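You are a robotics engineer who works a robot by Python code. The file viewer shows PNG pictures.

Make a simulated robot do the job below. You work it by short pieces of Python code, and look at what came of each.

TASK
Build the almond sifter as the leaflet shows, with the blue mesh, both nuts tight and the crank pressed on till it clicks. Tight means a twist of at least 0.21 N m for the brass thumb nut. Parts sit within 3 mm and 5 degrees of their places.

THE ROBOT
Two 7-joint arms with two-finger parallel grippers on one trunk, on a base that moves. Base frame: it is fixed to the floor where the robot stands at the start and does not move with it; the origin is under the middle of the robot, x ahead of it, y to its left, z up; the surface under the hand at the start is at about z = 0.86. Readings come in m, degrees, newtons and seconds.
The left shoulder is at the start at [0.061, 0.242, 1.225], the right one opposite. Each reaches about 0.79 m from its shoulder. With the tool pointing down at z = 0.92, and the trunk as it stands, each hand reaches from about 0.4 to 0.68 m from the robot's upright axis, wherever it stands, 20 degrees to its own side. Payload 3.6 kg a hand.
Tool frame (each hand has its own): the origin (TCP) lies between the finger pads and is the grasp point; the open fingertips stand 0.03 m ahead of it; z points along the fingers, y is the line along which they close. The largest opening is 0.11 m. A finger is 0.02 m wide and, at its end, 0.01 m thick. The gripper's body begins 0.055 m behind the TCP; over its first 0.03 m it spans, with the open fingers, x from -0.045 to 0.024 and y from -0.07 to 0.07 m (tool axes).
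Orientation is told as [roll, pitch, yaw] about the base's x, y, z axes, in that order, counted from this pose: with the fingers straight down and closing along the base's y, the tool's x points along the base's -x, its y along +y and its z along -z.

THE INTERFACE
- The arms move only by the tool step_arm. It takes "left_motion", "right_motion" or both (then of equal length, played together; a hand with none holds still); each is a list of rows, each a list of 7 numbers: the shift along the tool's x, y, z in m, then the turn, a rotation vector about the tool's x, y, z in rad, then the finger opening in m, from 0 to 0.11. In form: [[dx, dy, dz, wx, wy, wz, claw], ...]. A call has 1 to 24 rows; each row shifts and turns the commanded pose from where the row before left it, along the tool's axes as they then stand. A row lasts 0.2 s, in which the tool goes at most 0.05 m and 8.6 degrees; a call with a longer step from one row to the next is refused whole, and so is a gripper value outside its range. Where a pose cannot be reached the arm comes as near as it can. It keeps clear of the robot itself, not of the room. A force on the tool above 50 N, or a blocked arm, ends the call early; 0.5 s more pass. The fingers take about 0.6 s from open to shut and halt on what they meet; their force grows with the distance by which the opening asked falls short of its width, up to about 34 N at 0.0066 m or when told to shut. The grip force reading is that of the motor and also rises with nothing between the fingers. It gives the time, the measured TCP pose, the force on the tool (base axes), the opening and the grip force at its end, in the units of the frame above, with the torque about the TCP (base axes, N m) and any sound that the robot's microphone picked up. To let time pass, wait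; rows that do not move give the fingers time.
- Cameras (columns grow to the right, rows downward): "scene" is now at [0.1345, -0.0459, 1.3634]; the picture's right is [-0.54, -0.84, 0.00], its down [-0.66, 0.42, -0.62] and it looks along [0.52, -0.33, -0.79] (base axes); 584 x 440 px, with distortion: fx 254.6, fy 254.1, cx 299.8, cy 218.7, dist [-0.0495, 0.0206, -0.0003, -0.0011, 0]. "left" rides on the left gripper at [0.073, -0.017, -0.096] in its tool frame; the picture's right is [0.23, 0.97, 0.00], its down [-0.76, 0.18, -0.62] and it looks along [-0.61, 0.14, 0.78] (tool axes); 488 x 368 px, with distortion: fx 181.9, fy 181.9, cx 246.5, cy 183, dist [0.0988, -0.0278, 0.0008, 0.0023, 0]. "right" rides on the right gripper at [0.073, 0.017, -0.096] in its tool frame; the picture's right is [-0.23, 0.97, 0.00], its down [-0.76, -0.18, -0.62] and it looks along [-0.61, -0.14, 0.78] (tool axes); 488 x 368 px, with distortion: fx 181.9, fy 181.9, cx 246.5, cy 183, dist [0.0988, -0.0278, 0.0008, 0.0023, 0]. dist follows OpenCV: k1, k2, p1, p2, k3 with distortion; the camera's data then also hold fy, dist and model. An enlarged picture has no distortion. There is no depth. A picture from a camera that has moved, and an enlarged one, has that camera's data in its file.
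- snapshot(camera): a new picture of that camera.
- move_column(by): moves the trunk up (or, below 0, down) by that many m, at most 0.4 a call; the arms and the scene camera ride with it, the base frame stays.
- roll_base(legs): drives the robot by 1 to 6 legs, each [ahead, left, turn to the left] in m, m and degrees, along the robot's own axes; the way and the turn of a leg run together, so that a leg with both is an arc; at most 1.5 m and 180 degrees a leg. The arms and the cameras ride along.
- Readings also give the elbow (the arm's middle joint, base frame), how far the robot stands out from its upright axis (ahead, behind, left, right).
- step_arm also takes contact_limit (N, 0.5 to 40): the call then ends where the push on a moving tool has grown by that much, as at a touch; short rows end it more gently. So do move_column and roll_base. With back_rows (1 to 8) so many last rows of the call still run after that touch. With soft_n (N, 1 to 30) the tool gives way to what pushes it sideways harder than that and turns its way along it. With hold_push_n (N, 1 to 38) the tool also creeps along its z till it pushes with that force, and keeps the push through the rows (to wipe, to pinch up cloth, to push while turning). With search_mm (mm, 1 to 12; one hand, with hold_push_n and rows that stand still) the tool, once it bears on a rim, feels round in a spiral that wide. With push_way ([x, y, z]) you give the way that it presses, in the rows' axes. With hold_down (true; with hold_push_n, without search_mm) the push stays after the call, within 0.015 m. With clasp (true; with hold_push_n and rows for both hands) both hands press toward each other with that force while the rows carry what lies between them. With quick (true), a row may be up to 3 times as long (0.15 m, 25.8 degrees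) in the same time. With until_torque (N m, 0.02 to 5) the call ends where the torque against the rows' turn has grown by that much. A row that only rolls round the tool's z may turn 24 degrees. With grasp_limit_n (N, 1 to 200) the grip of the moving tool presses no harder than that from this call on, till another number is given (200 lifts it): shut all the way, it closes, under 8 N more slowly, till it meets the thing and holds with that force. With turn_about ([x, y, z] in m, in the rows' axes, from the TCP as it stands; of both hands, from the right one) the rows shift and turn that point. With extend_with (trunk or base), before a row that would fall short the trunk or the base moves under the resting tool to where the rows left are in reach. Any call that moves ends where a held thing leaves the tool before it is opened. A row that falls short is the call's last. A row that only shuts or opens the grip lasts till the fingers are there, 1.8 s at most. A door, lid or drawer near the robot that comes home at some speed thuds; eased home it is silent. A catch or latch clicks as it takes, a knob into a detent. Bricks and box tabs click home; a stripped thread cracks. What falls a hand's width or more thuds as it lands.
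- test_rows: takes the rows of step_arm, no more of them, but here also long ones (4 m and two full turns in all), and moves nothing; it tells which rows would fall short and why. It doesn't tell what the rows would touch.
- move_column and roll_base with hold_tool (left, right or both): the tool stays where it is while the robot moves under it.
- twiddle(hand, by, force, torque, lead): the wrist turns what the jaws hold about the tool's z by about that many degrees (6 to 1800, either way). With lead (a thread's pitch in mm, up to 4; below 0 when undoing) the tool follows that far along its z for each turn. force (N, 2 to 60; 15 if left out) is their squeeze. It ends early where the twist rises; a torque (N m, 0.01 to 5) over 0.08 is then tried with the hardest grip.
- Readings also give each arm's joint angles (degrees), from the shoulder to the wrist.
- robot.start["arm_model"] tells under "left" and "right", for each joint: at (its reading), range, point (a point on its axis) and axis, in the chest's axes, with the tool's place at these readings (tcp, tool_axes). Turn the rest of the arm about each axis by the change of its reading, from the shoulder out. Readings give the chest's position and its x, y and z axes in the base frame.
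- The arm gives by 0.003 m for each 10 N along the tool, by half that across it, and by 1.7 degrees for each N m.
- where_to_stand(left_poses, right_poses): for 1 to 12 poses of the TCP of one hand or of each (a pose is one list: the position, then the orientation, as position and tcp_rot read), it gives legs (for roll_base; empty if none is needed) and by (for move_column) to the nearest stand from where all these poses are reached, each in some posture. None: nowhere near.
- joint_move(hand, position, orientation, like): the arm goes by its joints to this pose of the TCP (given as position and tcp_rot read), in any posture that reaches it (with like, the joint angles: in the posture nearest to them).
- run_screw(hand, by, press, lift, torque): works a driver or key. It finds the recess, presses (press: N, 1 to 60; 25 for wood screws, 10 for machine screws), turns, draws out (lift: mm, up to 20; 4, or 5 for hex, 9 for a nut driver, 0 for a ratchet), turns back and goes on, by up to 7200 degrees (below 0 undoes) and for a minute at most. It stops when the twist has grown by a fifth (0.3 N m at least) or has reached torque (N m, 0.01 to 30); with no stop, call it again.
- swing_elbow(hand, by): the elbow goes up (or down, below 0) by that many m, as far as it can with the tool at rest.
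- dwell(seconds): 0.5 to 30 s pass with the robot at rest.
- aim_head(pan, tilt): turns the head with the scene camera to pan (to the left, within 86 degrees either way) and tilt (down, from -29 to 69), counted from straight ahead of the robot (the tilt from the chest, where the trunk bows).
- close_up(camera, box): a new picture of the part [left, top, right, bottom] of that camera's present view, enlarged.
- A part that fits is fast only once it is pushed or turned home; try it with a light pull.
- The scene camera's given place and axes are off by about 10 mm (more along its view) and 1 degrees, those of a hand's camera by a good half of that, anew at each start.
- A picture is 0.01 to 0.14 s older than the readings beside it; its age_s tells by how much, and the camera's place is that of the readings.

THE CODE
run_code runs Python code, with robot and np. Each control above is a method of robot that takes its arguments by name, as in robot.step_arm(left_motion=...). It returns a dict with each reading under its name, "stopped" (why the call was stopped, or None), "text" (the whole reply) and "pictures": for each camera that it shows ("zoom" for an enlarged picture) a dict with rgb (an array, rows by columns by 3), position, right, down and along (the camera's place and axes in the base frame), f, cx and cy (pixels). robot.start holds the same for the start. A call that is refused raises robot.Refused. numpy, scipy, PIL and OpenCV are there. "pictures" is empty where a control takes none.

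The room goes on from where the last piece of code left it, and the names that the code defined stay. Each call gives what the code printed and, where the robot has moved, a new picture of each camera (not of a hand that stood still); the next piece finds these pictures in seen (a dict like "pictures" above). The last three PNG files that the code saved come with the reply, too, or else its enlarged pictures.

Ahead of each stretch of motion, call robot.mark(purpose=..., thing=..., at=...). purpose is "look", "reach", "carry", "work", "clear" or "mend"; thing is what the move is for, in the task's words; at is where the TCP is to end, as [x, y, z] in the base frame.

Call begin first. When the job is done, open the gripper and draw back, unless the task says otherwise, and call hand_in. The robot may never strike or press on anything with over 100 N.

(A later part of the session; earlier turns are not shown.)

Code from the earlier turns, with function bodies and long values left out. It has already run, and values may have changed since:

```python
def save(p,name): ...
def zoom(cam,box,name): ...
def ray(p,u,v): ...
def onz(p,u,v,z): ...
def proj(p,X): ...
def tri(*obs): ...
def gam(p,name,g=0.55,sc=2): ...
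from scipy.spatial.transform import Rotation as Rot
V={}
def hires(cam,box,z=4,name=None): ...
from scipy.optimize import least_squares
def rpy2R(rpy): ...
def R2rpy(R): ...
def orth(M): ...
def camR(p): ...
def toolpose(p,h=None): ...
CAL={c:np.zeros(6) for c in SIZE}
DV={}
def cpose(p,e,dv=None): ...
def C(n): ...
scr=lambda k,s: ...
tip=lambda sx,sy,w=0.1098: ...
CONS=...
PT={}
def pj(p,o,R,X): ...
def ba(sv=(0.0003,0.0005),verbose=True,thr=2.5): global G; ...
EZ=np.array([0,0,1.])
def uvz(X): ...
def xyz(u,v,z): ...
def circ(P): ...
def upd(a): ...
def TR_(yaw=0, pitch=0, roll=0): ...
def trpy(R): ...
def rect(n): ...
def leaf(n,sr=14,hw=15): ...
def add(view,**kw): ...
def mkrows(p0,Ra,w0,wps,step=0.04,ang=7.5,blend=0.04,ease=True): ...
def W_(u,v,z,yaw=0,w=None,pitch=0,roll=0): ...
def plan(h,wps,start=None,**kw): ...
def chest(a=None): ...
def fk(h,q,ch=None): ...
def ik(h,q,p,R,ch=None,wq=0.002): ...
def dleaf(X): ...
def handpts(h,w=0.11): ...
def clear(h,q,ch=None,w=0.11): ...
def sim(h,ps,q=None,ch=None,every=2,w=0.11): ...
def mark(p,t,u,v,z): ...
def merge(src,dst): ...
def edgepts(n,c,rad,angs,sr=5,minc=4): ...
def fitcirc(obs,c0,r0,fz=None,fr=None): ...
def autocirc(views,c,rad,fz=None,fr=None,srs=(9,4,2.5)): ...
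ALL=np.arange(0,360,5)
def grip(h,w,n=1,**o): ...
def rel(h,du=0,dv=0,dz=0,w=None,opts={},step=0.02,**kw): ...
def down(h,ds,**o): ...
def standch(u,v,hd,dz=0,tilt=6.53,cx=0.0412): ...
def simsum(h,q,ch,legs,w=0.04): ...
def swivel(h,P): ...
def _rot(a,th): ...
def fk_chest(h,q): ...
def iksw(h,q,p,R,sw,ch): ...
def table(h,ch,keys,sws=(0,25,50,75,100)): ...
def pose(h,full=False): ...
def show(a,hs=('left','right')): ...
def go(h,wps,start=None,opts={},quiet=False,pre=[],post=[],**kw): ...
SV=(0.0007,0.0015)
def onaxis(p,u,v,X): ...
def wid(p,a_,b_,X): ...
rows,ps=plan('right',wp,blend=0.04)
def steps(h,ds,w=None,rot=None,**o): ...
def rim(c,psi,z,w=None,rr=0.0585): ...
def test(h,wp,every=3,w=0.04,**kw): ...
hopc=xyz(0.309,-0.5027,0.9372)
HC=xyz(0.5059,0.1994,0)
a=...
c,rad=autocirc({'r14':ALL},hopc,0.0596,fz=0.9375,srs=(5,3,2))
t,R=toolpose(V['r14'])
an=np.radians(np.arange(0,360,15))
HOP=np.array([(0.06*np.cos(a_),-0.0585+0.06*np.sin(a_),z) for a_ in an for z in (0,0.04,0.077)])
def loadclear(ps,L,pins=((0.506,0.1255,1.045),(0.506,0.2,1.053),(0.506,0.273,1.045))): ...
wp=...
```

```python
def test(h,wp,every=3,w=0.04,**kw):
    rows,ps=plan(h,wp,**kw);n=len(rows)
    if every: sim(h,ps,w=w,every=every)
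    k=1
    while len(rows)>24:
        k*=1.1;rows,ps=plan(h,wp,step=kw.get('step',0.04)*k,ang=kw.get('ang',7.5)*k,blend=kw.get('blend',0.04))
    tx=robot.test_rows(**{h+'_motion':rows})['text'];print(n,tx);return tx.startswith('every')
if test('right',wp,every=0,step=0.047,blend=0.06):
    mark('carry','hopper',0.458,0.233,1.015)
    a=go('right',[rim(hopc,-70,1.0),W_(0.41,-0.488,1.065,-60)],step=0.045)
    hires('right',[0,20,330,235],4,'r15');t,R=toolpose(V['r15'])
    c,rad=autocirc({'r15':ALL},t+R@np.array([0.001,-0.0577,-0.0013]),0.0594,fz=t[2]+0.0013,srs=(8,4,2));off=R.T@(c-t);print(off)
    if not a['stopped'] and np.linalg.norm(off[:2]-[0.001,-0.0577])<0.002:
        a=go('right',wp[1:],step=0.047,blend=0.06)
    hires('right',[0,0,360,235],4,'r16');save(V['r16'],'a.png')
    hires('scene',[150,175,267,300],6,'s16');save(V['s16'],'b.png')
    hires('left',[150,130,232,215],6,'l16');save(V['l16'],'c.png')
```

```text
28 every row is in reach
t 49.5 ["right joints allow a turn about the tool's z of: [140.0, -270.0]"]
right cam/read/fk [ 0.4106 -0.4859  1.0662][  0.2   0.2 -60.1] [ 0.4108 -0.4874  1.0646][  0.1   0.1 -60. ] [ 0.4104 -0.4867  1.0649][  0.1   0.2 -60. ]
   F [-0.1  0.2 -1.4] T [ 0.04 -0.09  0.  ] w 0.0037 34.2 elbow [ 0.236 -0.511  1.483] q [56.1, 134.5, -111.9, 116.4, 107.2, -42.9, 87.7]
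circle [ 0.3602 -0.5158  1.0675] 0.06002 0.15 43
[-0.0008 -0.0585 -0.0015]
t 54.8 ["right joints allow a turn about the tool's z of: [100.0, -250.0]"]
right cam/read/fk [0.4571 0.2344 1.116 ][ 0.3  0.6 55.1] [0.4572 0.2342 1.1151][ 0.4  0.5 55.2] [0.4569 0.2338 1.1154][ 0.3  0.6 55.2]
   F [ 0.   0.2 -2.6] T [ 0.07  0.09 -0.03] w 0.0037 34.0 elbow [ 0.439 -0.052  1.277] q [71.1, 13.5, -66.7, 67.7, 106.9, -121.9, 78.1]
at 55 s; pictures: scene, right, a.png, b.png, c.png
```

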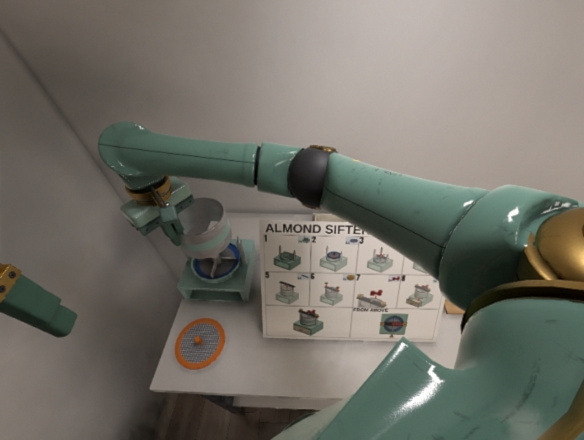

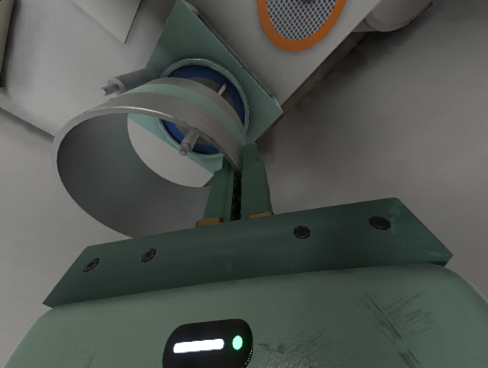

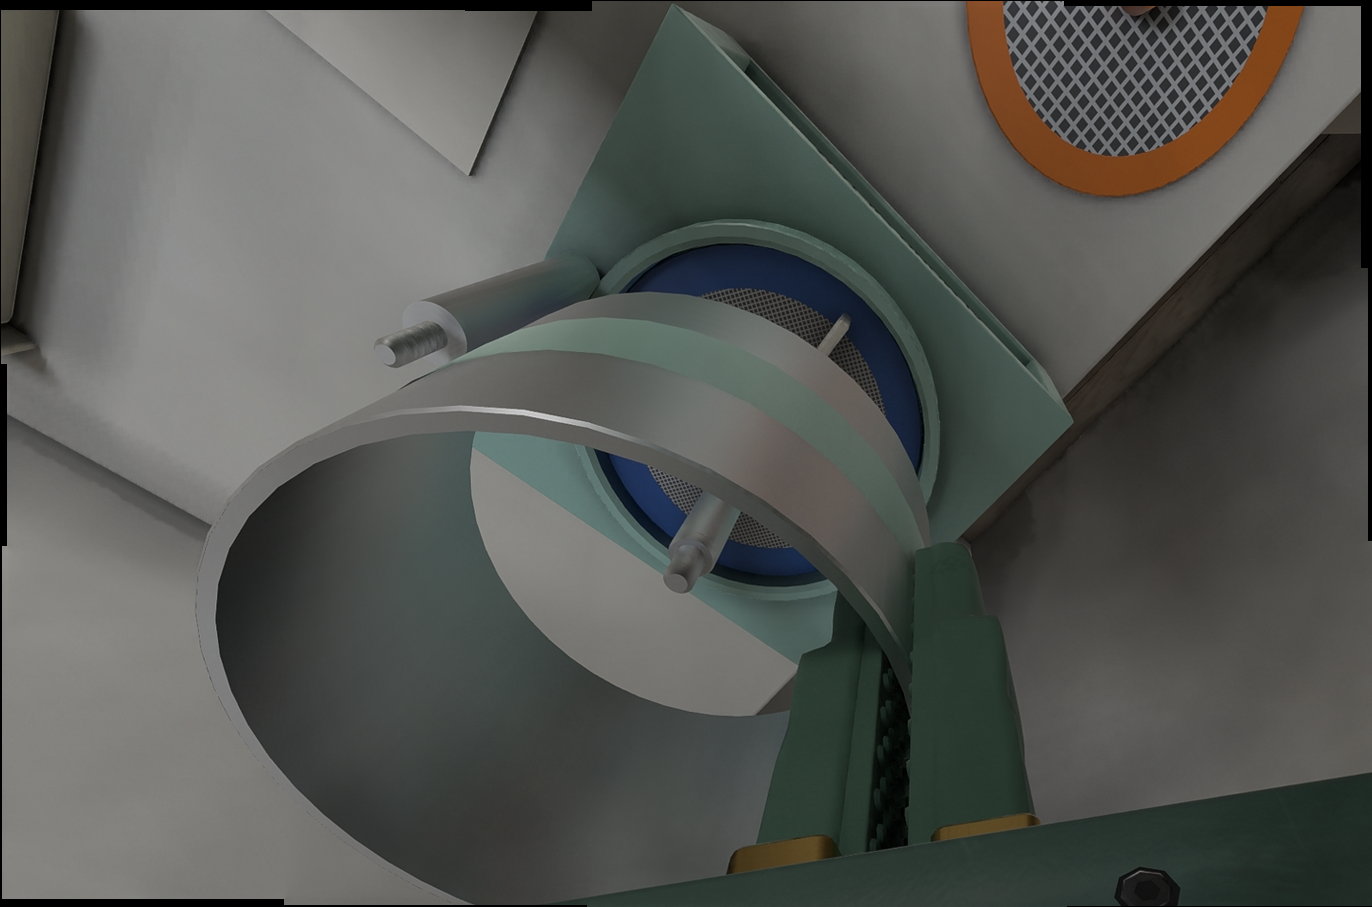

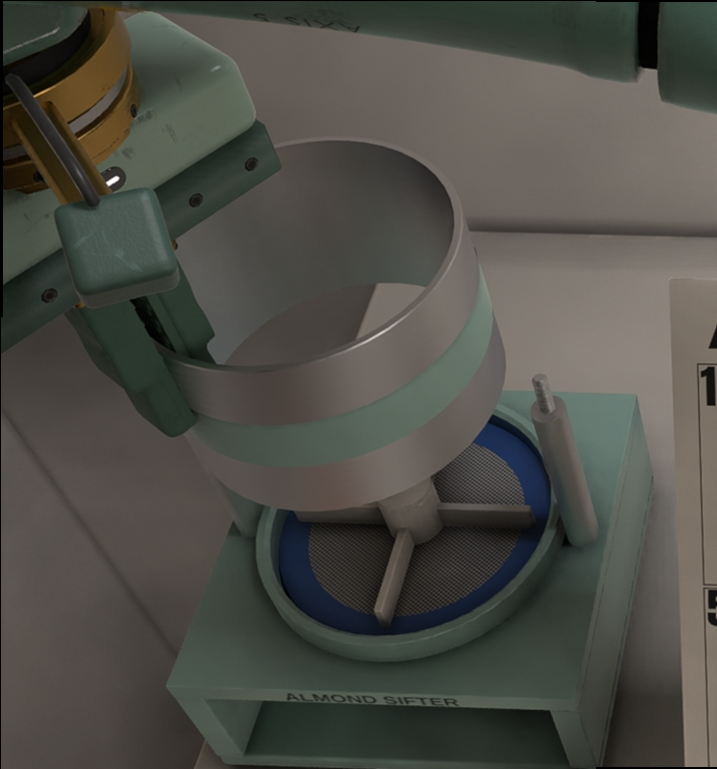

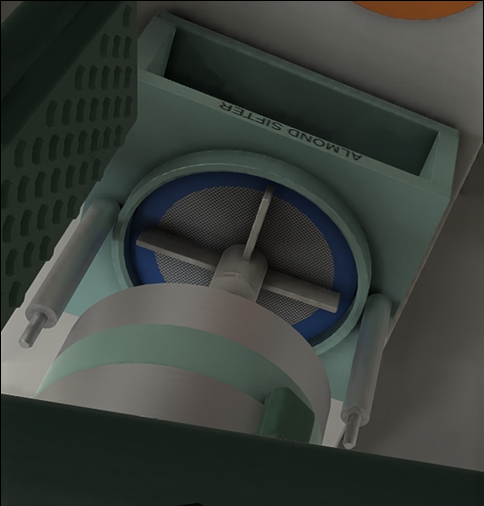

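```python
def reg(n,pts,prior=SV):
    # register one view to known points
    p=V[n]
    def f(x):
        o,R=cpose(p,CAL[p['cam']],x);return np.r_[np.concatenate([pj(p,o,R,PT[k])-uv for k,uv in pts.items()]),x/np.repeat(prior,3)]
    so=least_squares(f,np.zeros(6),x_scale=0.001);DV[n]=so.x;print(n,(so.x[:3]*1000).round(2),np.degrees(so.x[3:]).round(2),so.fun[:-6].round(1))
add('r16',hTFR=(674,4),hTFL=(1073,421),studR=(385,356),postR=(435,333),shaft=(675,583))
add('s13',hTFL=(43,500),hTBL=(163,201),hTBR=(513,209),studL=(44,184),studR=(415,194),shaft=(223,172))
add('l13',hTFL=(450,199),studL=(349,445),studR=(25,344),shaft=(188,411))
ba(SV);print(uvz(PT['shaft']),uvz(PT['studL']),uvz(PT['studR']))
reg('s16',dict(hTFL=(167,686),hTBR=(637,395),studR=(540,379)));reg('l16',dict(hTFL=(449,200),studL=(348,446),studR=(24,345)))
c,rad=autocirc({'r16':np.arange(150,260,4),'s16':np.arange(140,270,4),'l16':np.arange(100,260,4)},xyz(0.5045,0.201,1.039),0.0597,srs=(6,3,2))
t,R=toolpose(V['r16']);t=t+DV['r16'][:3];hoff=R.T@(c-t);print(hoff)
Rg=TR_(55);tg=HC+0.955*EZ-Rg@hoff;print(uvz(tg))
a=go('right',[(tg+0.065*EZ,Rg,None),(tg,Rg,None)],step=0.025)
hires('right',[0,0,360,235],4,'r17');save(V['r17'],'a.png')
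hires('scene',[150,175,267,300],6,'s17');save(V['s17'],'b.png')
hires('left',[150,130,232,215],6,'l17');save(V['l17'],'c.png')
```

```text
rms 0.704595049345192 [(('hTFR', 's11'), array([-2.8,  2.7])), (('hBFR', 's1'), array([1.4, 2.9])), (('studL', 's0'), array([-0.3, -2.9])), (('studR', 'l8'), array([-2.1,  1.7]))]
scene [-4.7 -5.  20.2] [-0.72  0.66  1.  ] +- [0.6 0.9 1. ] [0.07 0.06 0.06]
left [ 0.9  3.8 -4.4] [ 0.17  0.51 -0.14] +- [0.2 0.6 1. ] [0.06 0.06 0.05]
right [ 2.6  0.9 -0.7] [0.17 0.12 0.2 ] +- [0.2 0.6 1. ] [0.07 0.06 0.05]
G [ 0.0235  0.0252  0.0459 -0.063   0.0097  0.0557  0.0305]
[0.5067 0.1992 1.0535] [0.5055 0.2731 1.0445] [0.5057 0.1256 1.0438]
s16 [ 0.05 -0.03 -0.05] [-0.02 -0.01 -0.01] [ 0.2 -0.1  0.  -0.3 -0.2  0.3]
l16 [-0.51 -0.09 -0.6 ] [ 0.01  0.1  -0.03] [-0.1  0.2 -0.  -0.5  0.1 -0.4]
circle [0.5032 0.2005 1.0393] 0.05955 0.2 97
[ 0.0004 -0.0578  0.076 ]
[0.4588 0.2329 1.031 ]
t 56.9 ["right joints allow a turn about the tool's z of: [100.0, -240.0]"]
right cam/read/fk [0.459  0.2322 1.0314][-0.3 -0.1 54.8] [0.4594 0.2306 1.0319][-0.3 -0.2 54.8] [0.459  0.2311 1.0321][-0.2 -0.2 54.8]
   F [ 0.1  0.  -2.5] T [0.08 0.08 0.  ] w 0.0037 34.0 elbow [ 0.418 -0.056  1.236] q [62.5, 11.4, -65.6, 62.0, 92.1, -110.6, 68.2]
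at 57 s; pictures: scene, right, a.png, b.png, c.png
```

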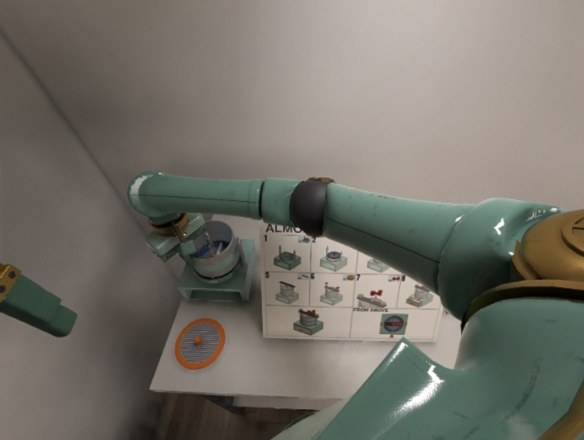

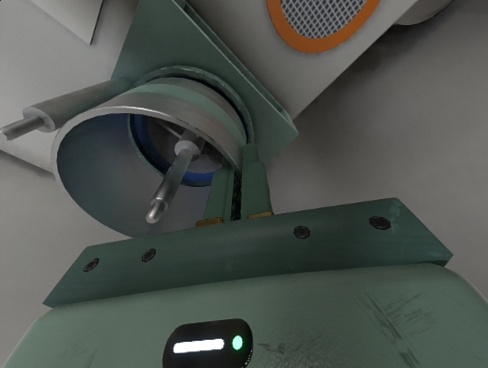

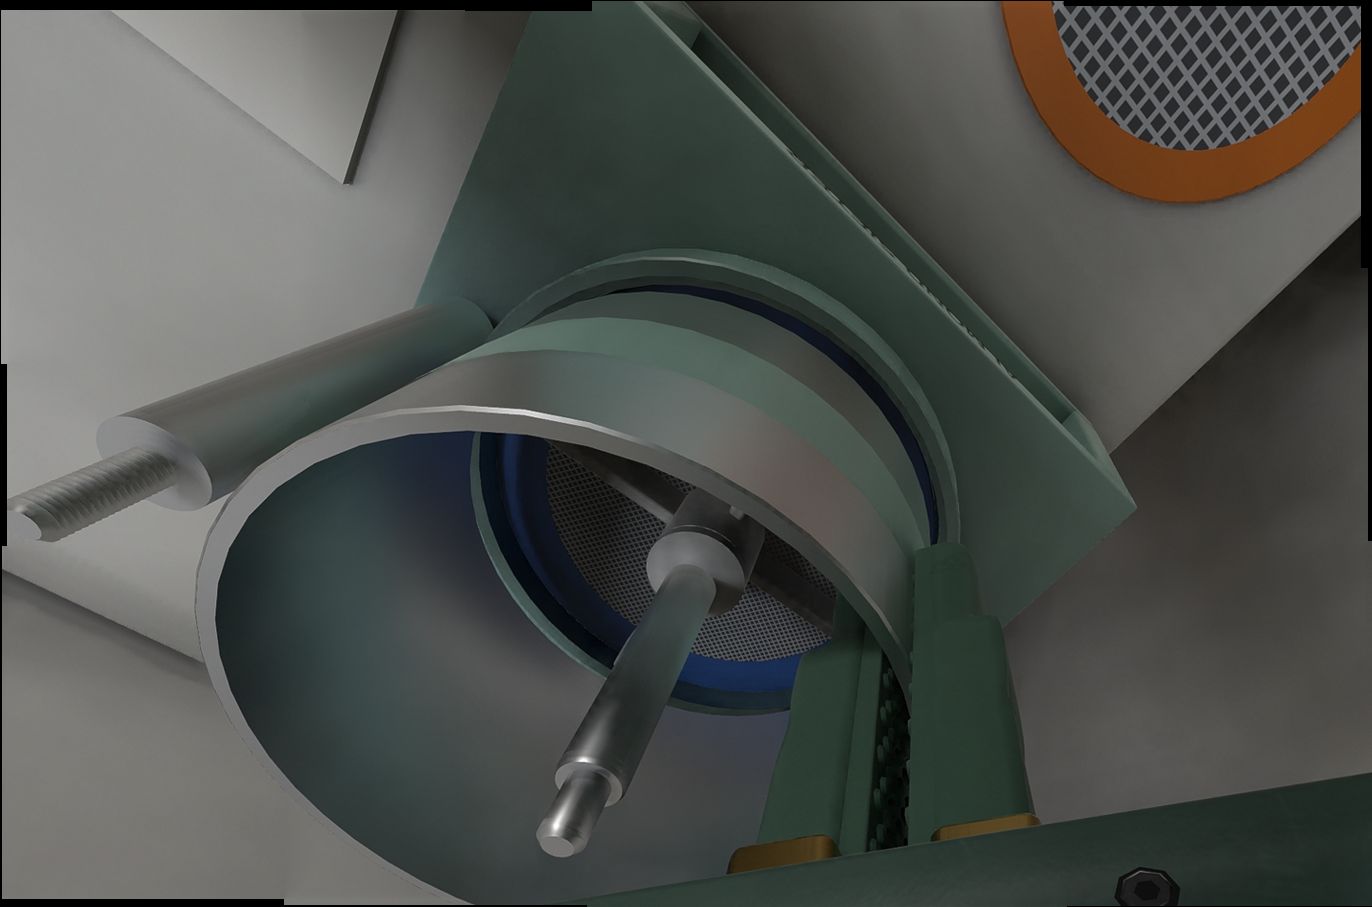

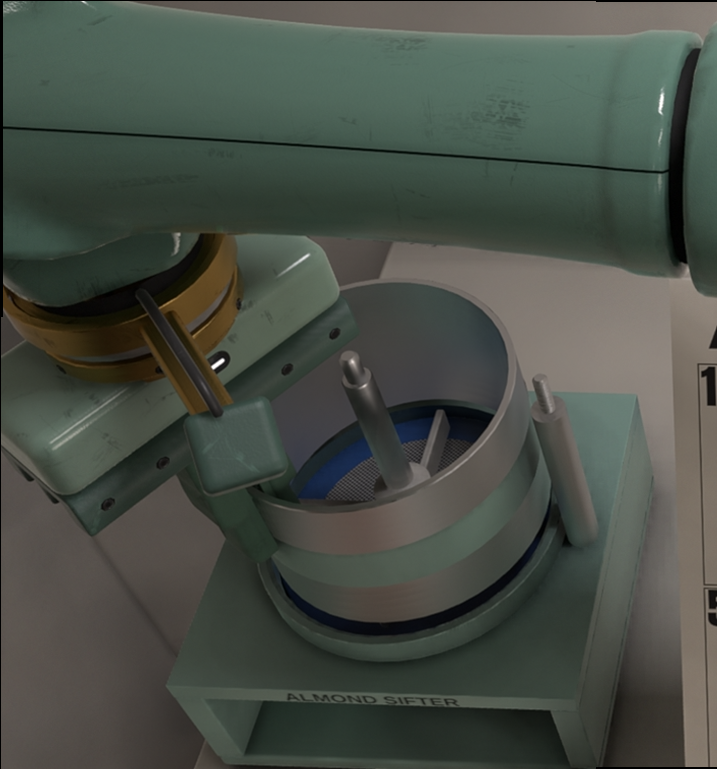

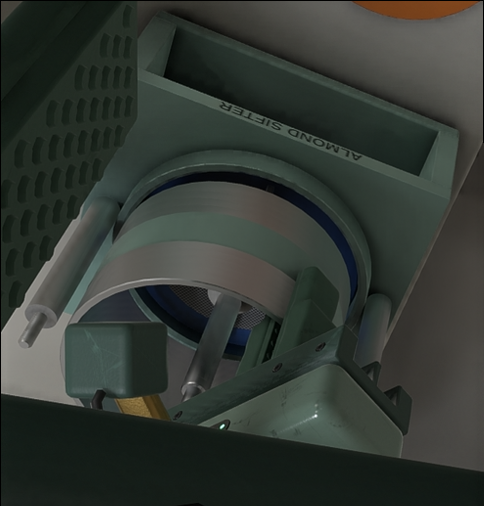

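```python
reg('r17',dict(hTFL=(1137,507),postR=(158,464),shaft=(557,846)))
reg('s17',dict(hTFL=(167,686),hTBR=(637,395),studR=(540,379)));reg('l17',dict(hTFL=(450,199),studR=(25,344)))
c,rad=autocirc({'r17':np.arange(150,250,4),'s17':np.arange(150,260,4),'l17':np.arange(120,250,4)},xyz(0.506,0.1985,0.9555),0.0597,srs=(4,3,2))
t,R=toolpose(V['r17']);o=V['r17']['position'];Q=Rot.from_rotvec(DV['r17'][3:]).as_matrix();print('by hand',uvz(o+DV['r17'][:3]+Q@(t+R@hoff-o)))
c2,rad2=autocirc({'r17':np.arange(150,250,4),'s17':np.arange(150,260,4),'l17':np.arange(120,250,4),'r11':ALL,'l2':ALL},xyz(0.506,0.1995,0.9488),0.0656,srs=(3,2))
```

```text
r17 [-0.65 -0.66  0.87] [-0.1  -0.03 -0.02] [ 0.5  1.8 -2.1  1.2  1.9 -2.4]
s17 [ 0.02 -0.06 -0.02] [-0.02 -0.01 -0.01] [ 0.1 -0.   0.1 -0.4 -0.1  0.3]
l17 [-0.34 -0.26 -0.35] [-0.01  0.06 -0.04] [-0.3  0.1  0.1 -0.6]
circle [0.5057 0.1974 0.9569] 0.0595 0.11 86
by hand [0.5061 0.1974 0.9566]
circle [0.5054 0.1992 0.95  ] 0.06524 0.16 213
at 57 s; pictures: none, as the robot has not moved
```

```python
a=steps('right',[(-0.0004,0.0018,-0.003),0.003,0.003,0.003,0.003,0.0015,0.001,0.001,0.001,0.001],contact_limit=5)
hires('right',[0,0,360,235],4,'r18');save(V['r18'],'a.png')
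hires('scene',[150,175,267,300],6,'s18');save(V['s18'],'b.png')
hires('left',[150,130,232,215],6,'l18');save(V['l18'],'c.png')
```

```text
t 59.4 ["right joints allow a turn about the tool's z of: [100.0, -230.0]", "stopped in row 10 (right hand): the force on the tool changed by as much as was asked; the commanded pose now lies on the row's line, as far along as the tool got"]
right cam/read/fk [0.4591 0.2334 1.0166][-0.2 -0.2 54.7] [0.458  0.232  1.0149][-0.3 -0.2 54.8] [0.4585 0.2323 1.0158][-0.3 -0.2 54.8]
   F [ 0.   0.3 -1.5] T [0.08 0.09 0.  ] w 0.0037 33.7 elbow [ 0.414 -0.053  1.226] q [61.4, 10.3, -65.8, 59.4, 89.6, -107.8, 65.7]
at 59 s; pictures: scene, right, a.png, b.png, c.png
```

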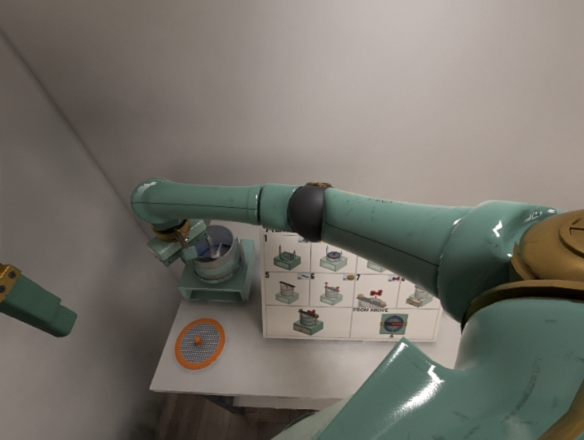

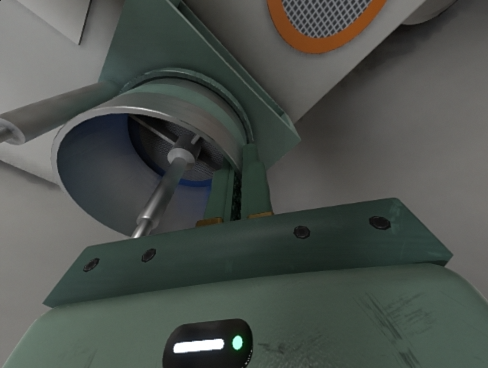

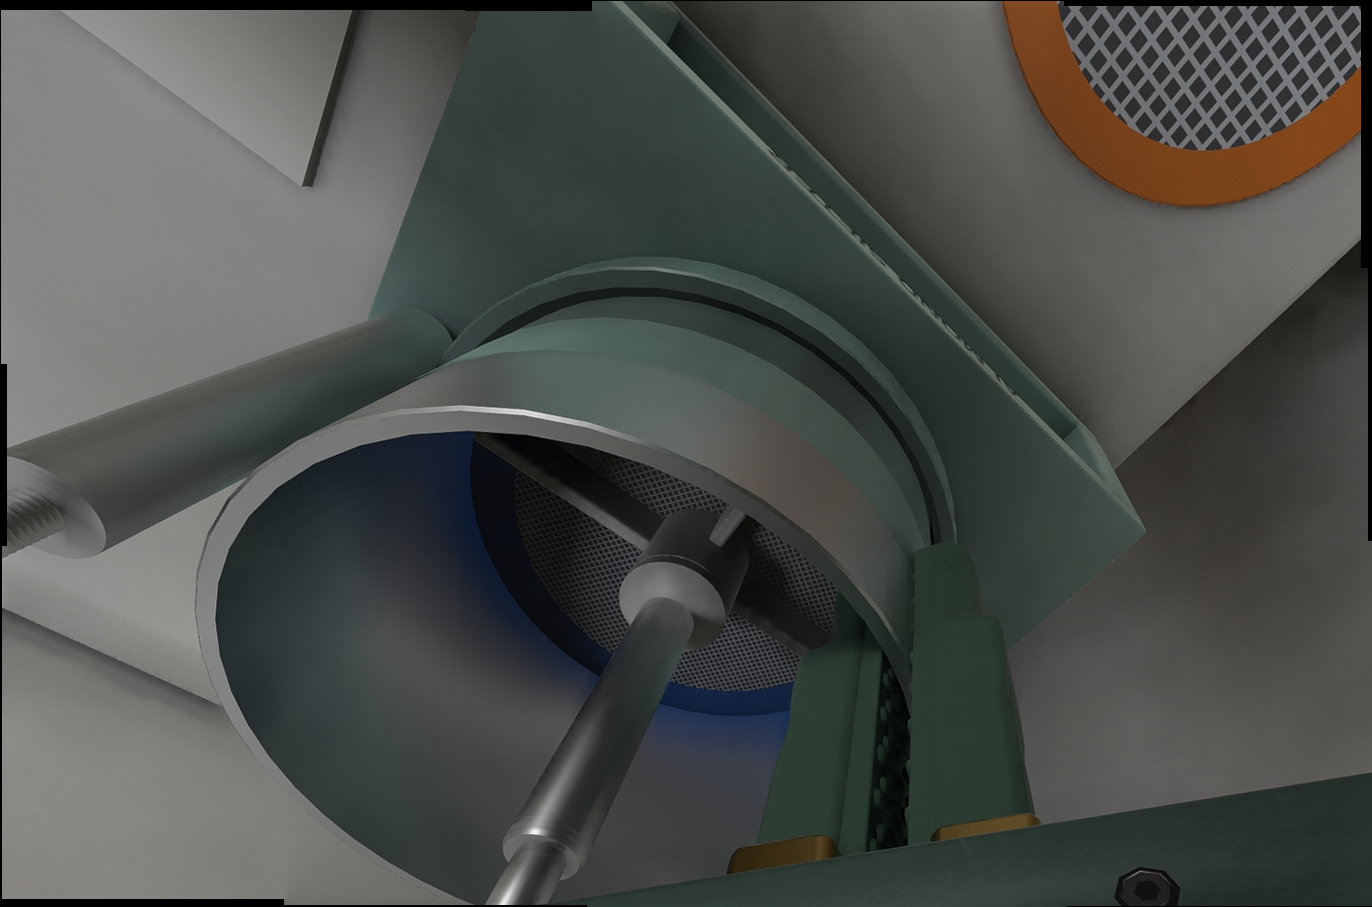

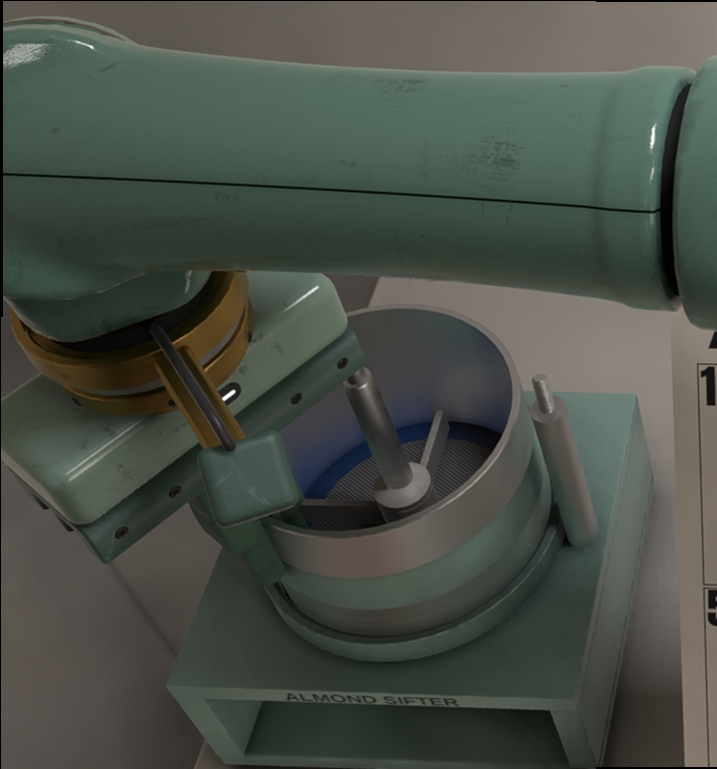

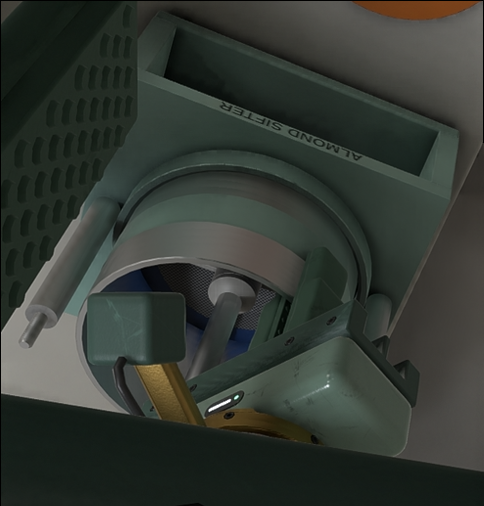

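```python
add('r9b',barA=(309,188),barB=(242,208),barA0=(321,184));merge('r9b','r9')
ba(SV,verbose=False)
for n in ('bar0','bar1','bar2','barA','barB','barA0','nutL','nutR'): print(n,uvz(PT[n]))
wp=[W_(0.4585,0.2325,1.125,55),W_(0.60,0.12,1.16,40,0.05),W_(0.64,-0.36,1.14,5),W_(0.6532,-0.466,1.05,-0.3),W_(0.6532,-0.466,0.94,-0.3)]
back=[W_(0.6532,-0.466,0.90,-0.3),W_(0.65,-0.46,1.05,0),W_(0.635,-0.35,1.13,15),W_(0.625,0.14,1.13,80),W_(0.58,0.2,1.12,90),W_(0.506,0.2,1.11,90),W_(0.506,0.2,1.047,90)]
test('right',wp+back,step=0.048,blend=0.06,w=0.05)
```

```text
bar0 [ 0.5786 -0.4654  0.8868]
bar1 [ 0.6523 -0.4662  0.8867]
bar2 [ 0.7271 -0.4668  0.8863]
barA [ 0.5651 -0.4515  0.8862]
barB [ 0.565  -0.4793  0.8871]
barA0 [ 0.5649 -0.4514  0.8784]
nutL [ 0.4592 -0.4386  0.8819]
nutR [ 0.4492 -0.5025  0.8808]
0 [0.459 0.233 1.04 ] 0.0 [  63.   11.  -66.   62.   93. -112.   69.] elb [ 0.42 -0.05  1.24] {'up': 0.078, 'fore': 0.075, 'wr': 0.124, 'hand': 0.109, 'wall': 0.234}
3 [0.503 0.197 1.136] 0.0 [  72.   21.  -65.   71.  110. -125.   81.] elb [ 0.46 -0.09  1.29] {'up': 0.111, 'fore': 0.118, 'wr': 0.133, 'hand': 0.11, 'wall': 0.189}
6 [0.596 0.1   1.158] 0.0 [  73.   37.  -61.   74.  115. -126.   80.] elb [ 0.49 -0.17  1.3 ] {'up': 0.123, 'fore': 0.13, 'wr': 0.134, 'hand': 0.097, 'wall': 0.1}
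9 [ 0.613 -0.04   1.153] 0.0 [  65.   61.  -58.   92.  119. -121.   83.] elb [ 0.49 -0.3   1.31] {'up': 0.132, 'fore': 0.139, 'wr': 0.138, 'hand': 0.098, 'wall': 0.089}
12 [ 0.625 -0.183  1.147] 0.0 [  55.   84.  -57.   99.  119. -105.   72.] elb [ 0.44 -0.41  1.35] {'up': 0.186, 'fore': 0.178, 'wr': 0.142, 'hand': 0.112, 'wall': 0.085}
15 [ 0.637 -0.325  1.14 ] 0.0 [ 52. 101. -66.  92. 123. -88.  53.] elb [ 0.39 -0.46  1.41] {'up': 0.258, 'fore': 0.194, 'wr': 0.145, 'hand': 0.11, 'wall': 0.084}
18 [ 0.65  -0.441  1.069] 0.0 [ 50. 100. -83.  71. 129. -71.  29.] elb [ 0.39 -0.46  1.39] {'up': 0.248, 'fore': 0.167, 'wr': 0.14, 'hand': 0.084, 'wall': 0.075}
21 [ 0.653 -0.466  0.937] 0.0 [ 37.  80. -91.  44. 146. -56.   6.] elb [ 0.43 -0.41  1.31] {'up': 0.143, 'fore': 0.087, 'wr': 0.148, 'hand': 0.112, 'wall': 0.072}
24 [ 0.651 -0.461  1.006] 0.0 [ 41.  92. -86.  60. 136. -60.  17.] elb [ 0.42 -0.44  1.36] {'up': 0.209, 'fore': 0.133, 'wr': 0.143, 'hand': 0.093, 'wall': 0.074}
27 [ 0.639 -0.38   1.107] 0.0 [ 44. 103. -70.  85. 125. -76.  34.] elb [ 0.39 -0.46  1.42] {'up': 0.267, 'fore': 0.177, 'wr': 0.129, 'hand': 0.082, 'wall': 0.078}
30 [ 0.633 -0.244  1.13 ] 0.0 [ 48.  92. -58.  96. 118. -94.  47.] elb [ 0.42 -0.43  1.38] {'up': 0.219, 'fore': 0.18, 'wr': 0.136, 'hand': 0.099, 'wall': 0.069}
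33 [ 0.63  -0.101  1.13 ] 0.0 [  59.   69.  -57.   93.  116. -112.   51.] elb [ 0.47 -0.34  1.32] {'up': 0.139, 'fore': 0.146, 'wr': 0.134, 'hand': 0.095, 'wall': 0.063}
36 [0.627 0.043 1.13 ] 0.0 [  68.   45.  -60.   76.  112. -120.   42.] elb [ 0.49 -0.21  1.29] {'up': 0.115, 'fore': 0.122, 'wr': 0.131, 'hand': 0.089, 'wall': 0.066}
39 [0.597 0.176 1.124] 0.0 [  75.   20.  -62.   50.  103. -117.   21.] elb [ 0.46 -0.08  1.3 ] {'up': 0.123, 'fore': 0.13, 'wr': 0.142, 'hand': 0.107, 'wall': 0.105}
42 [0.506 0.2   1.071] 0.0 [  67.   19.  -66.   66.  100. -114.   32.] elb [ 0.45 -0.08  1.26] {'up': 0.086, 'fore': 0.089, 'wr': 0.1, 'hand': 0.053, 'wall': 0.199}
43 [0.506 0.2   1.047] 0.0 [  65.   18.  -66.   63.   97. -110.   28.] elb [ 0.44 -0.08  1.25] {'up': 0.078, 'fore': 0.072, 'wr': 0.092, 'hand': 0.044, 'wall': 0.199}
44 every row is in reach
at 59 s; pictures: scene
```

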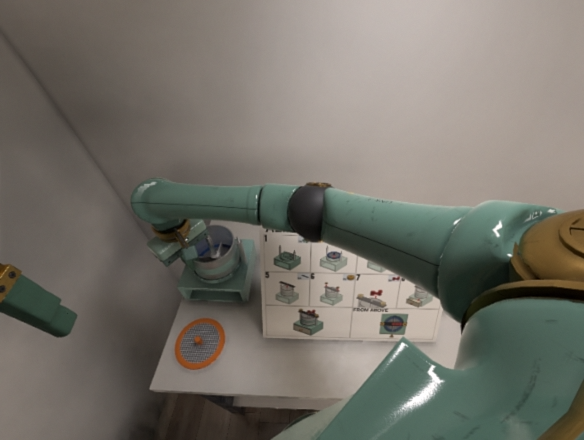

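```python
_pose=pose
def pose(h,full=False):
    ps=_pose(h,True)
    if full: return ps
    return (ps[0][0]+ps[1][0])*0.4+ps[2][0]*0.2,orth(ps[0][1]+ps[1][1]+ps[2][1])
mark('clear','hopper',0.4585,0.2325,1.12)
a=grip('right',0.022)
mark('reach','bar',0.653,-0.466,0.90)
a=go('right',wp,step=0.048,blend=0.05)
hires('right',[130,0,360,215],5,'r19');save(V['r19'],'a.png')
hires('scene',[170,205,267,300],6,'s19');save(V['s19'],'b.png')
hires('left',[150,130,232,215],6,'l19');save(V['l19'],'c.png')
```

```text
t 65.0 ["right joints allow a turn about the tool's z of: [170.0, -180.0]"]
right cam/read/fk [ 0.6563 -0.4657  0.9427][-0.2 -0.2 -0.1] [ 0.657  -0.4654  0.9433][-0.1 -0.1 -0.2] [ 0.6566 -0.467   0.9432][-0.2 -0.3 -0.2]
   F [ 0.6  1.4 -0.5] T [-0.04 -0.02 -0.02] w 0.0507 0.1 elbow [ 0.431 -0.41   1.307] q [33.7, 80.3, -85.6, 44.0, 143.6, -57.0, 7.0]
at 65 s; pictures: scene, right, a.png, b.png, c.png
```

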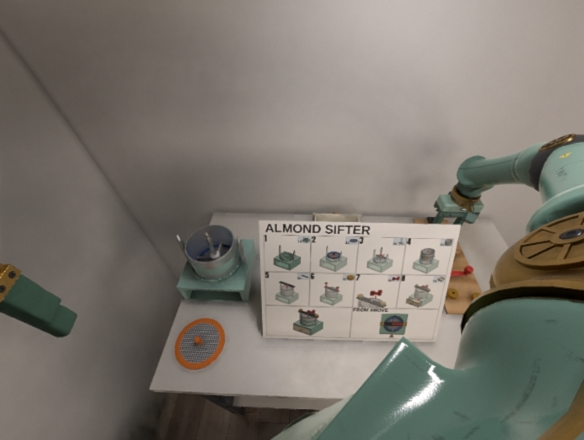

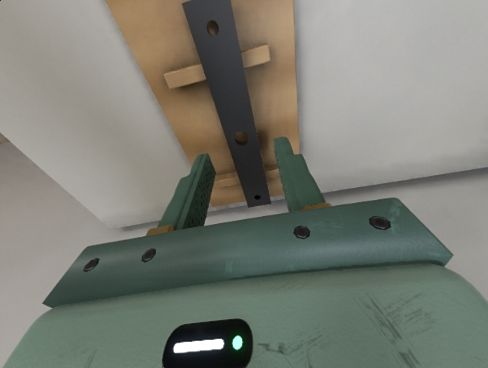

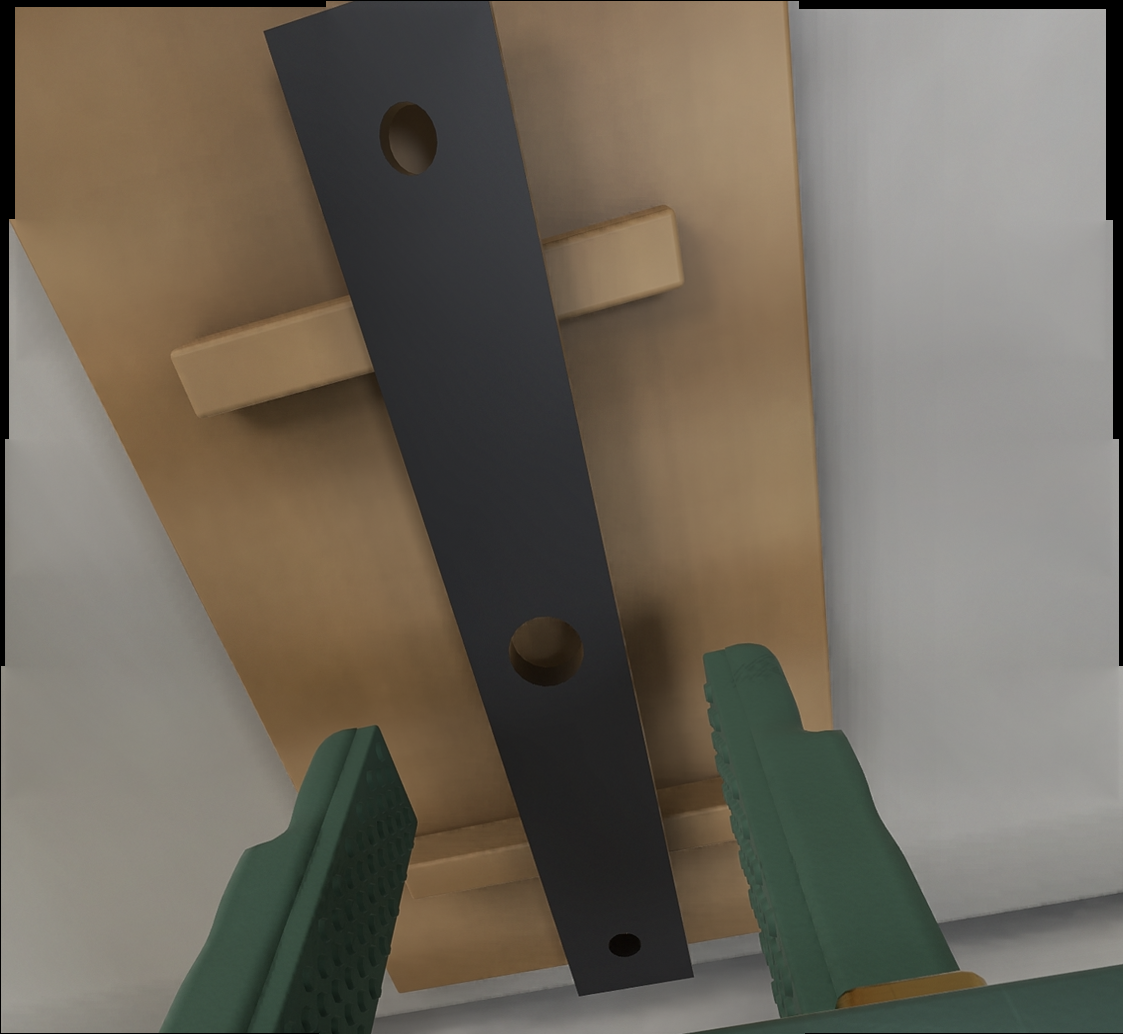

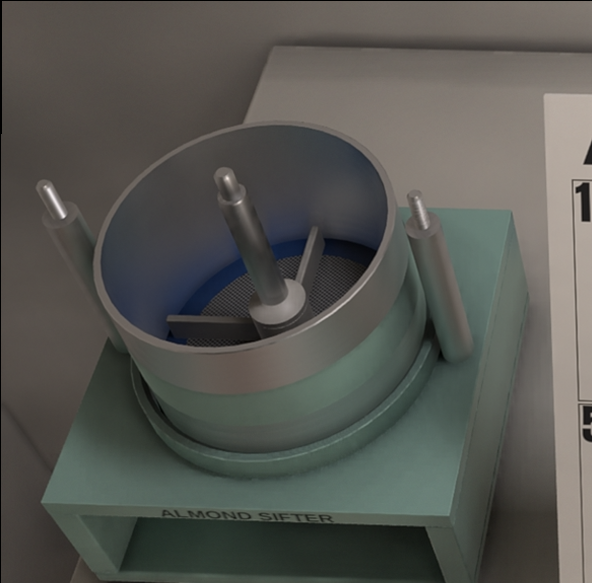

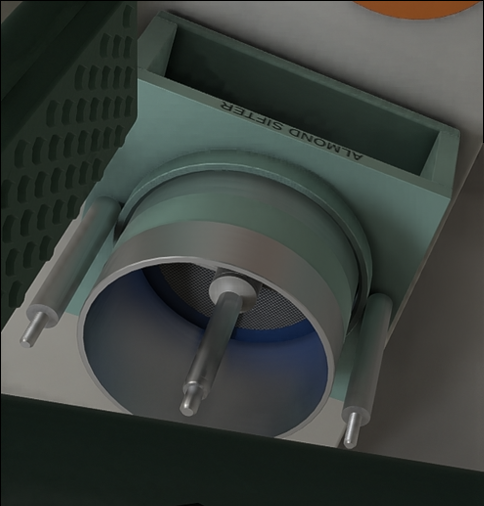

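```python
add('r19',bar0=(408.5,139),bar1=(546,652),bar2=(625,945),barB=(263,31))
CONS+=[lambda P:(P['bar0'][2]-P['bar2'][2])/0.0002,lambda P:(P['bar0'][2]-P['bar1'][2])/0.0002,lambda P:(P['nutL'][2]-P['nutR'][2])/0.0002,lambda P:(P['studL'][2]-P['studR'][2])/0.0003,lambda P:(P['postL'][2]-P['postR'][2])/0.0003]
ba(SV)
for n in ('bar0','bar1','bar2','barA','barB','barA0','nutL','nutR','trayFL','studL','studR','postL','postR','shaft'): print(n,uvz(PT[n]))
def tpose(n):
    t,R=toolpose(V[n]);o=V[n]['position'];d=DV.get(n,np.zeros(6));Q=Rot.from_rotvec(d[3:]).as_matrix();return o+d[:3]+Q@(t-o),Q@R
t,R=tpose('r19');print(uvz(t),trpy(R))
for n in ('bar0','bar1','bar2'): print(R.T@(PT[n]-t))
autocirc({'r19':ALL},PT['bar0'],0.004,fz=PT['bar0'][2]);autocirc({'r19':ALL},PT['bar1'],0.007,fz=PT['bar1'][2])
```

```text
rms 0.7108852100725962 [(('hTFR', 's11'), array([-2.8,  2.7])), (('hBFR', 's1'), array([1.4, 2.9])), (('studL', 's0'), array([-0.1, -2.9])), (('studR', 'l8'), array([-2.2,  1.8]))]
scene [-4.7 -5.  20.2] [-0.72  0.67  1.  ] +- [0.6 0.9 1. ] [0.07 0.06 0.06]
left [ 0.9  3.8 -4.4] [ 0.18  0.5  -0.14] +- [0.2 0.6 1. ] [0.06 0.05 0.05]
right [ 2.7  0.9 -0.7] [0.18 0.1  0.21] +- [0.2 0.6 1. ] [0.07 0.06 0.05]
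G [ 0.0235  0.0252  0.0459 -0.0629  0.0097  0.0557  0.0306]
bar0 [ 0.5786 -0.4656  0.8868]
bar1 [ 0.6522 -0.4661  0.8869]
bar2 [ 0.7264 -0.4664  0.8868]
barA [ 0.5649 -0.4517  0.8863]
barB [ 0.5648 -0.4794  0.8872]
barA0 [ 0.5647 -0.4515  0.8785]
nutL [ 0.4593 -0.4388  0.8817]
nutR [ 0.4487 -0.5021  0.8816]
trayFL [ 0.4101 -0.4119  0.8648]
studL [0.5058 0.2732 1.0441]
studR [0.5057 0.1255 1.0439]
postL [0.5052 0.2731 1.025 ]
postR [0.5049 0.1254 1.0251]
shaft [0.5067 0.1991 1.0534]
[ 0.6565 -0.4656  0.9426] [-0.1898 -0.2244 -0.1895]
[ 0.0781 -0.0001  0.0555]
[ 0.0045 -0.0004  0.0557]
[-0.0697 -0.0004  0.0561]
circle [ 0.5786 -0.4657  0.8868] 0.00372 0.02 72
circle [ 0.6522 -0.4661  0.8869] 0.00668 0.04 72
at 65 s; pictures: none, as the robot has not moved
```

```python
a=go('right',[W_(0.6522,-0.4661,0.902,-0.3)],start=(t,R),step=0.02)
if not a['stopped']:
    a=grip('right',0.0);show(a,('right',))
hires('right',[130,0,360,225],5,'r20');save(V['r20'],'a.png')
```

```text
t 66.2 ["right joints allow a turn about the tool's z of: [170.0, -170.0]"]
right cam/read/fk [ 0.6511 -0.4659  0.9015][ 0.5 -0.  -0.2] [ 0.6508 -0.4663  0.9019][ 0.4  0.  -0.2] [ 0.6509 -0.4673  0.9015][ 0.4 -0.1 -0.2]
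   F [ 0.6  0.2 -0.8] T [-0.01 -0.01 -0.02] w 0.0507 0.0 elbow [ 0.434 -0.386  1.26 ] q [28.7, 71.3, -83.2, 31.1, 149.6, -57.7, 0.0]
t 66.8 ["right joints allow a turn about the tool's z of: [170.0, -170.0]"]
right cam/read/fk [ 0.6512 -0.4651  0.9017][ 0.4 -0.  -0.2] [ 0.6511 -0.4658  0.9015][ 0.3 -0.1 -0.2] [ 0.6512 -0.4658  0.9007][ 0.4 -0.1 -0.1]
   F [-0.5 -0.   0.6] T [0.04 0.02 0.  ] w 0.0274 34.0 elbow [ 0.434 -0.387  1.262] q [28.9, 71.0, -83.2, 30.8, 149.4, -57.9, 0.1]
at 67 s; pictures: scene, right, a.png
```

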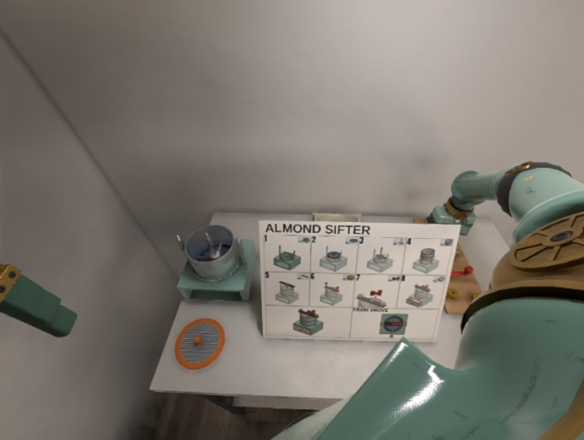

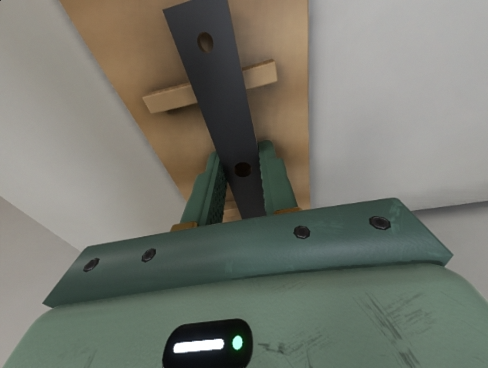

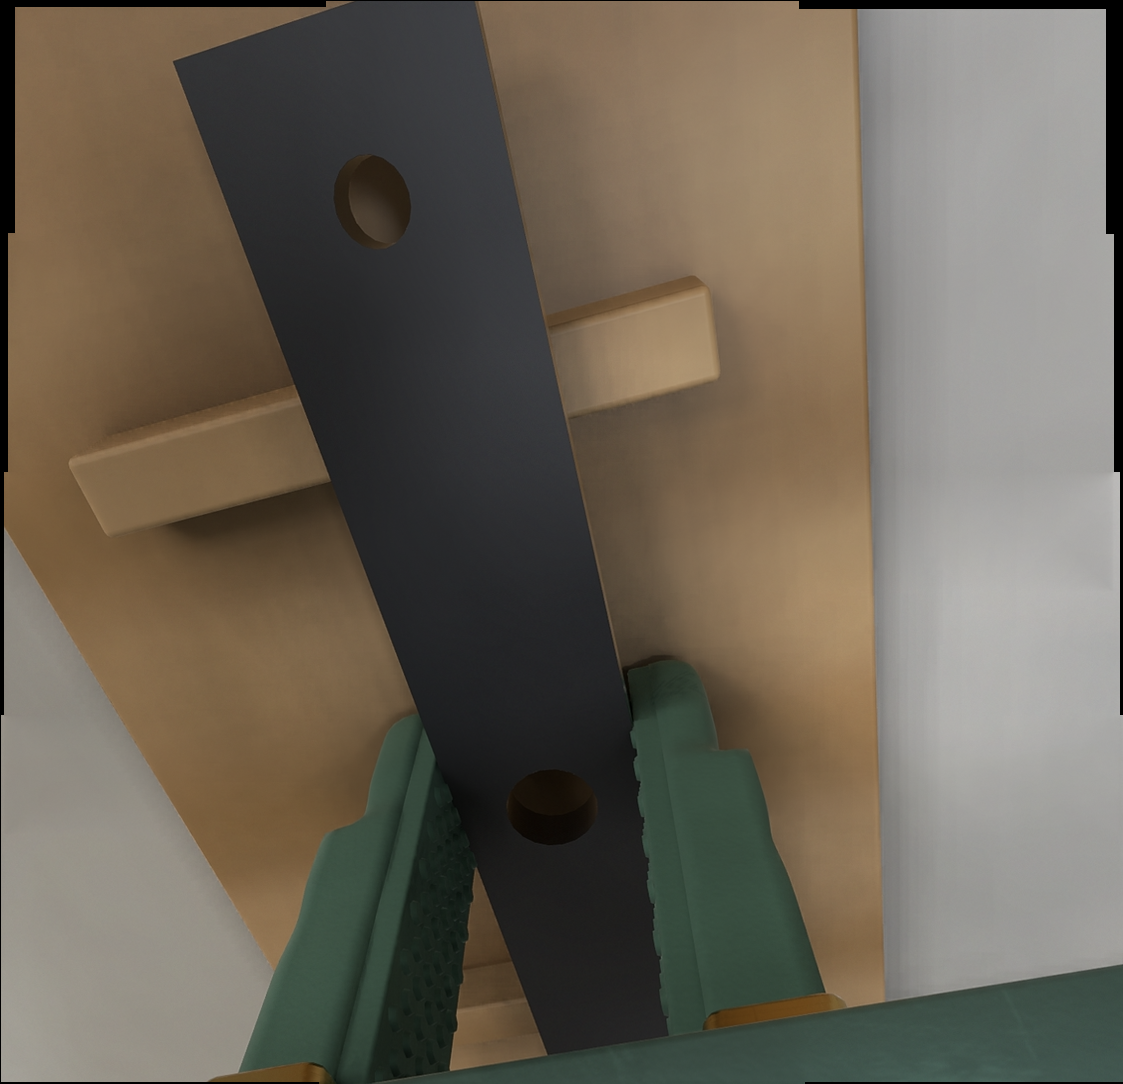

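```python
BAR=np.array([(x,y,0.023) for x in np.linspace(-0.088,0.088,12) for y in (-0.014,0.014)])
wp=[W_(0.65,-0.462,1.04,0),W_(0.635,-0.35,1.135,15),W_(0.625,0.15,1.135,80),W_(0.58,0.2,1.12,90),W_(0.506,0.1985,1.11,90),W_(0.506,0.1985,1.084,90)]
rows,ps=plan('right',wp,step=0.048,blend=0.05);loadclear(ps,BAR)
if test('right',wp,every=0,step=0.048,blend=0.05):
    mark('carry','bar',0.506,0.199,1.048)
    a=go('right',wp,step=0.048,blend=0.05)
    hires('right',[130,0,360,225],5,'r21');save(V['r21'],'a.png')
    hires('scene',[160,195,257,300],6,'s21');save(V['s21'],'b.png')
    hires('left',[150,130,232,215],6,'l21');save(V['l21'],'c.png')
```

```text
load: leaflet, wall, pins [0.0537 0.036  0.0174] [19  0 20]
21 every row is in reach
t 71.5 ["right joints allow a turn about the tool's z of: [140.0, -200.0]"]
right cam/read/fk [0.5074 0.2004 1.0817][ 0.3  0.4 90. ] [0.5078 0.2001 1.0818][ 0.4  0.2 90.1] [0.5068 0.2001 1.0821][ 0.3  0.2 90. ]
   F [-0.3 -1.4 -0.1] T [-0.01 -0.01  0.03] w 0.0274 33.8 elbow [ 0.441 -0.083  1.247] q [64.4, 17.6, -58.5, 66.0, 98.9, -121.5, 33.6]
at 71 s; pictures: scene, right, a.png, b.png, c.png
```

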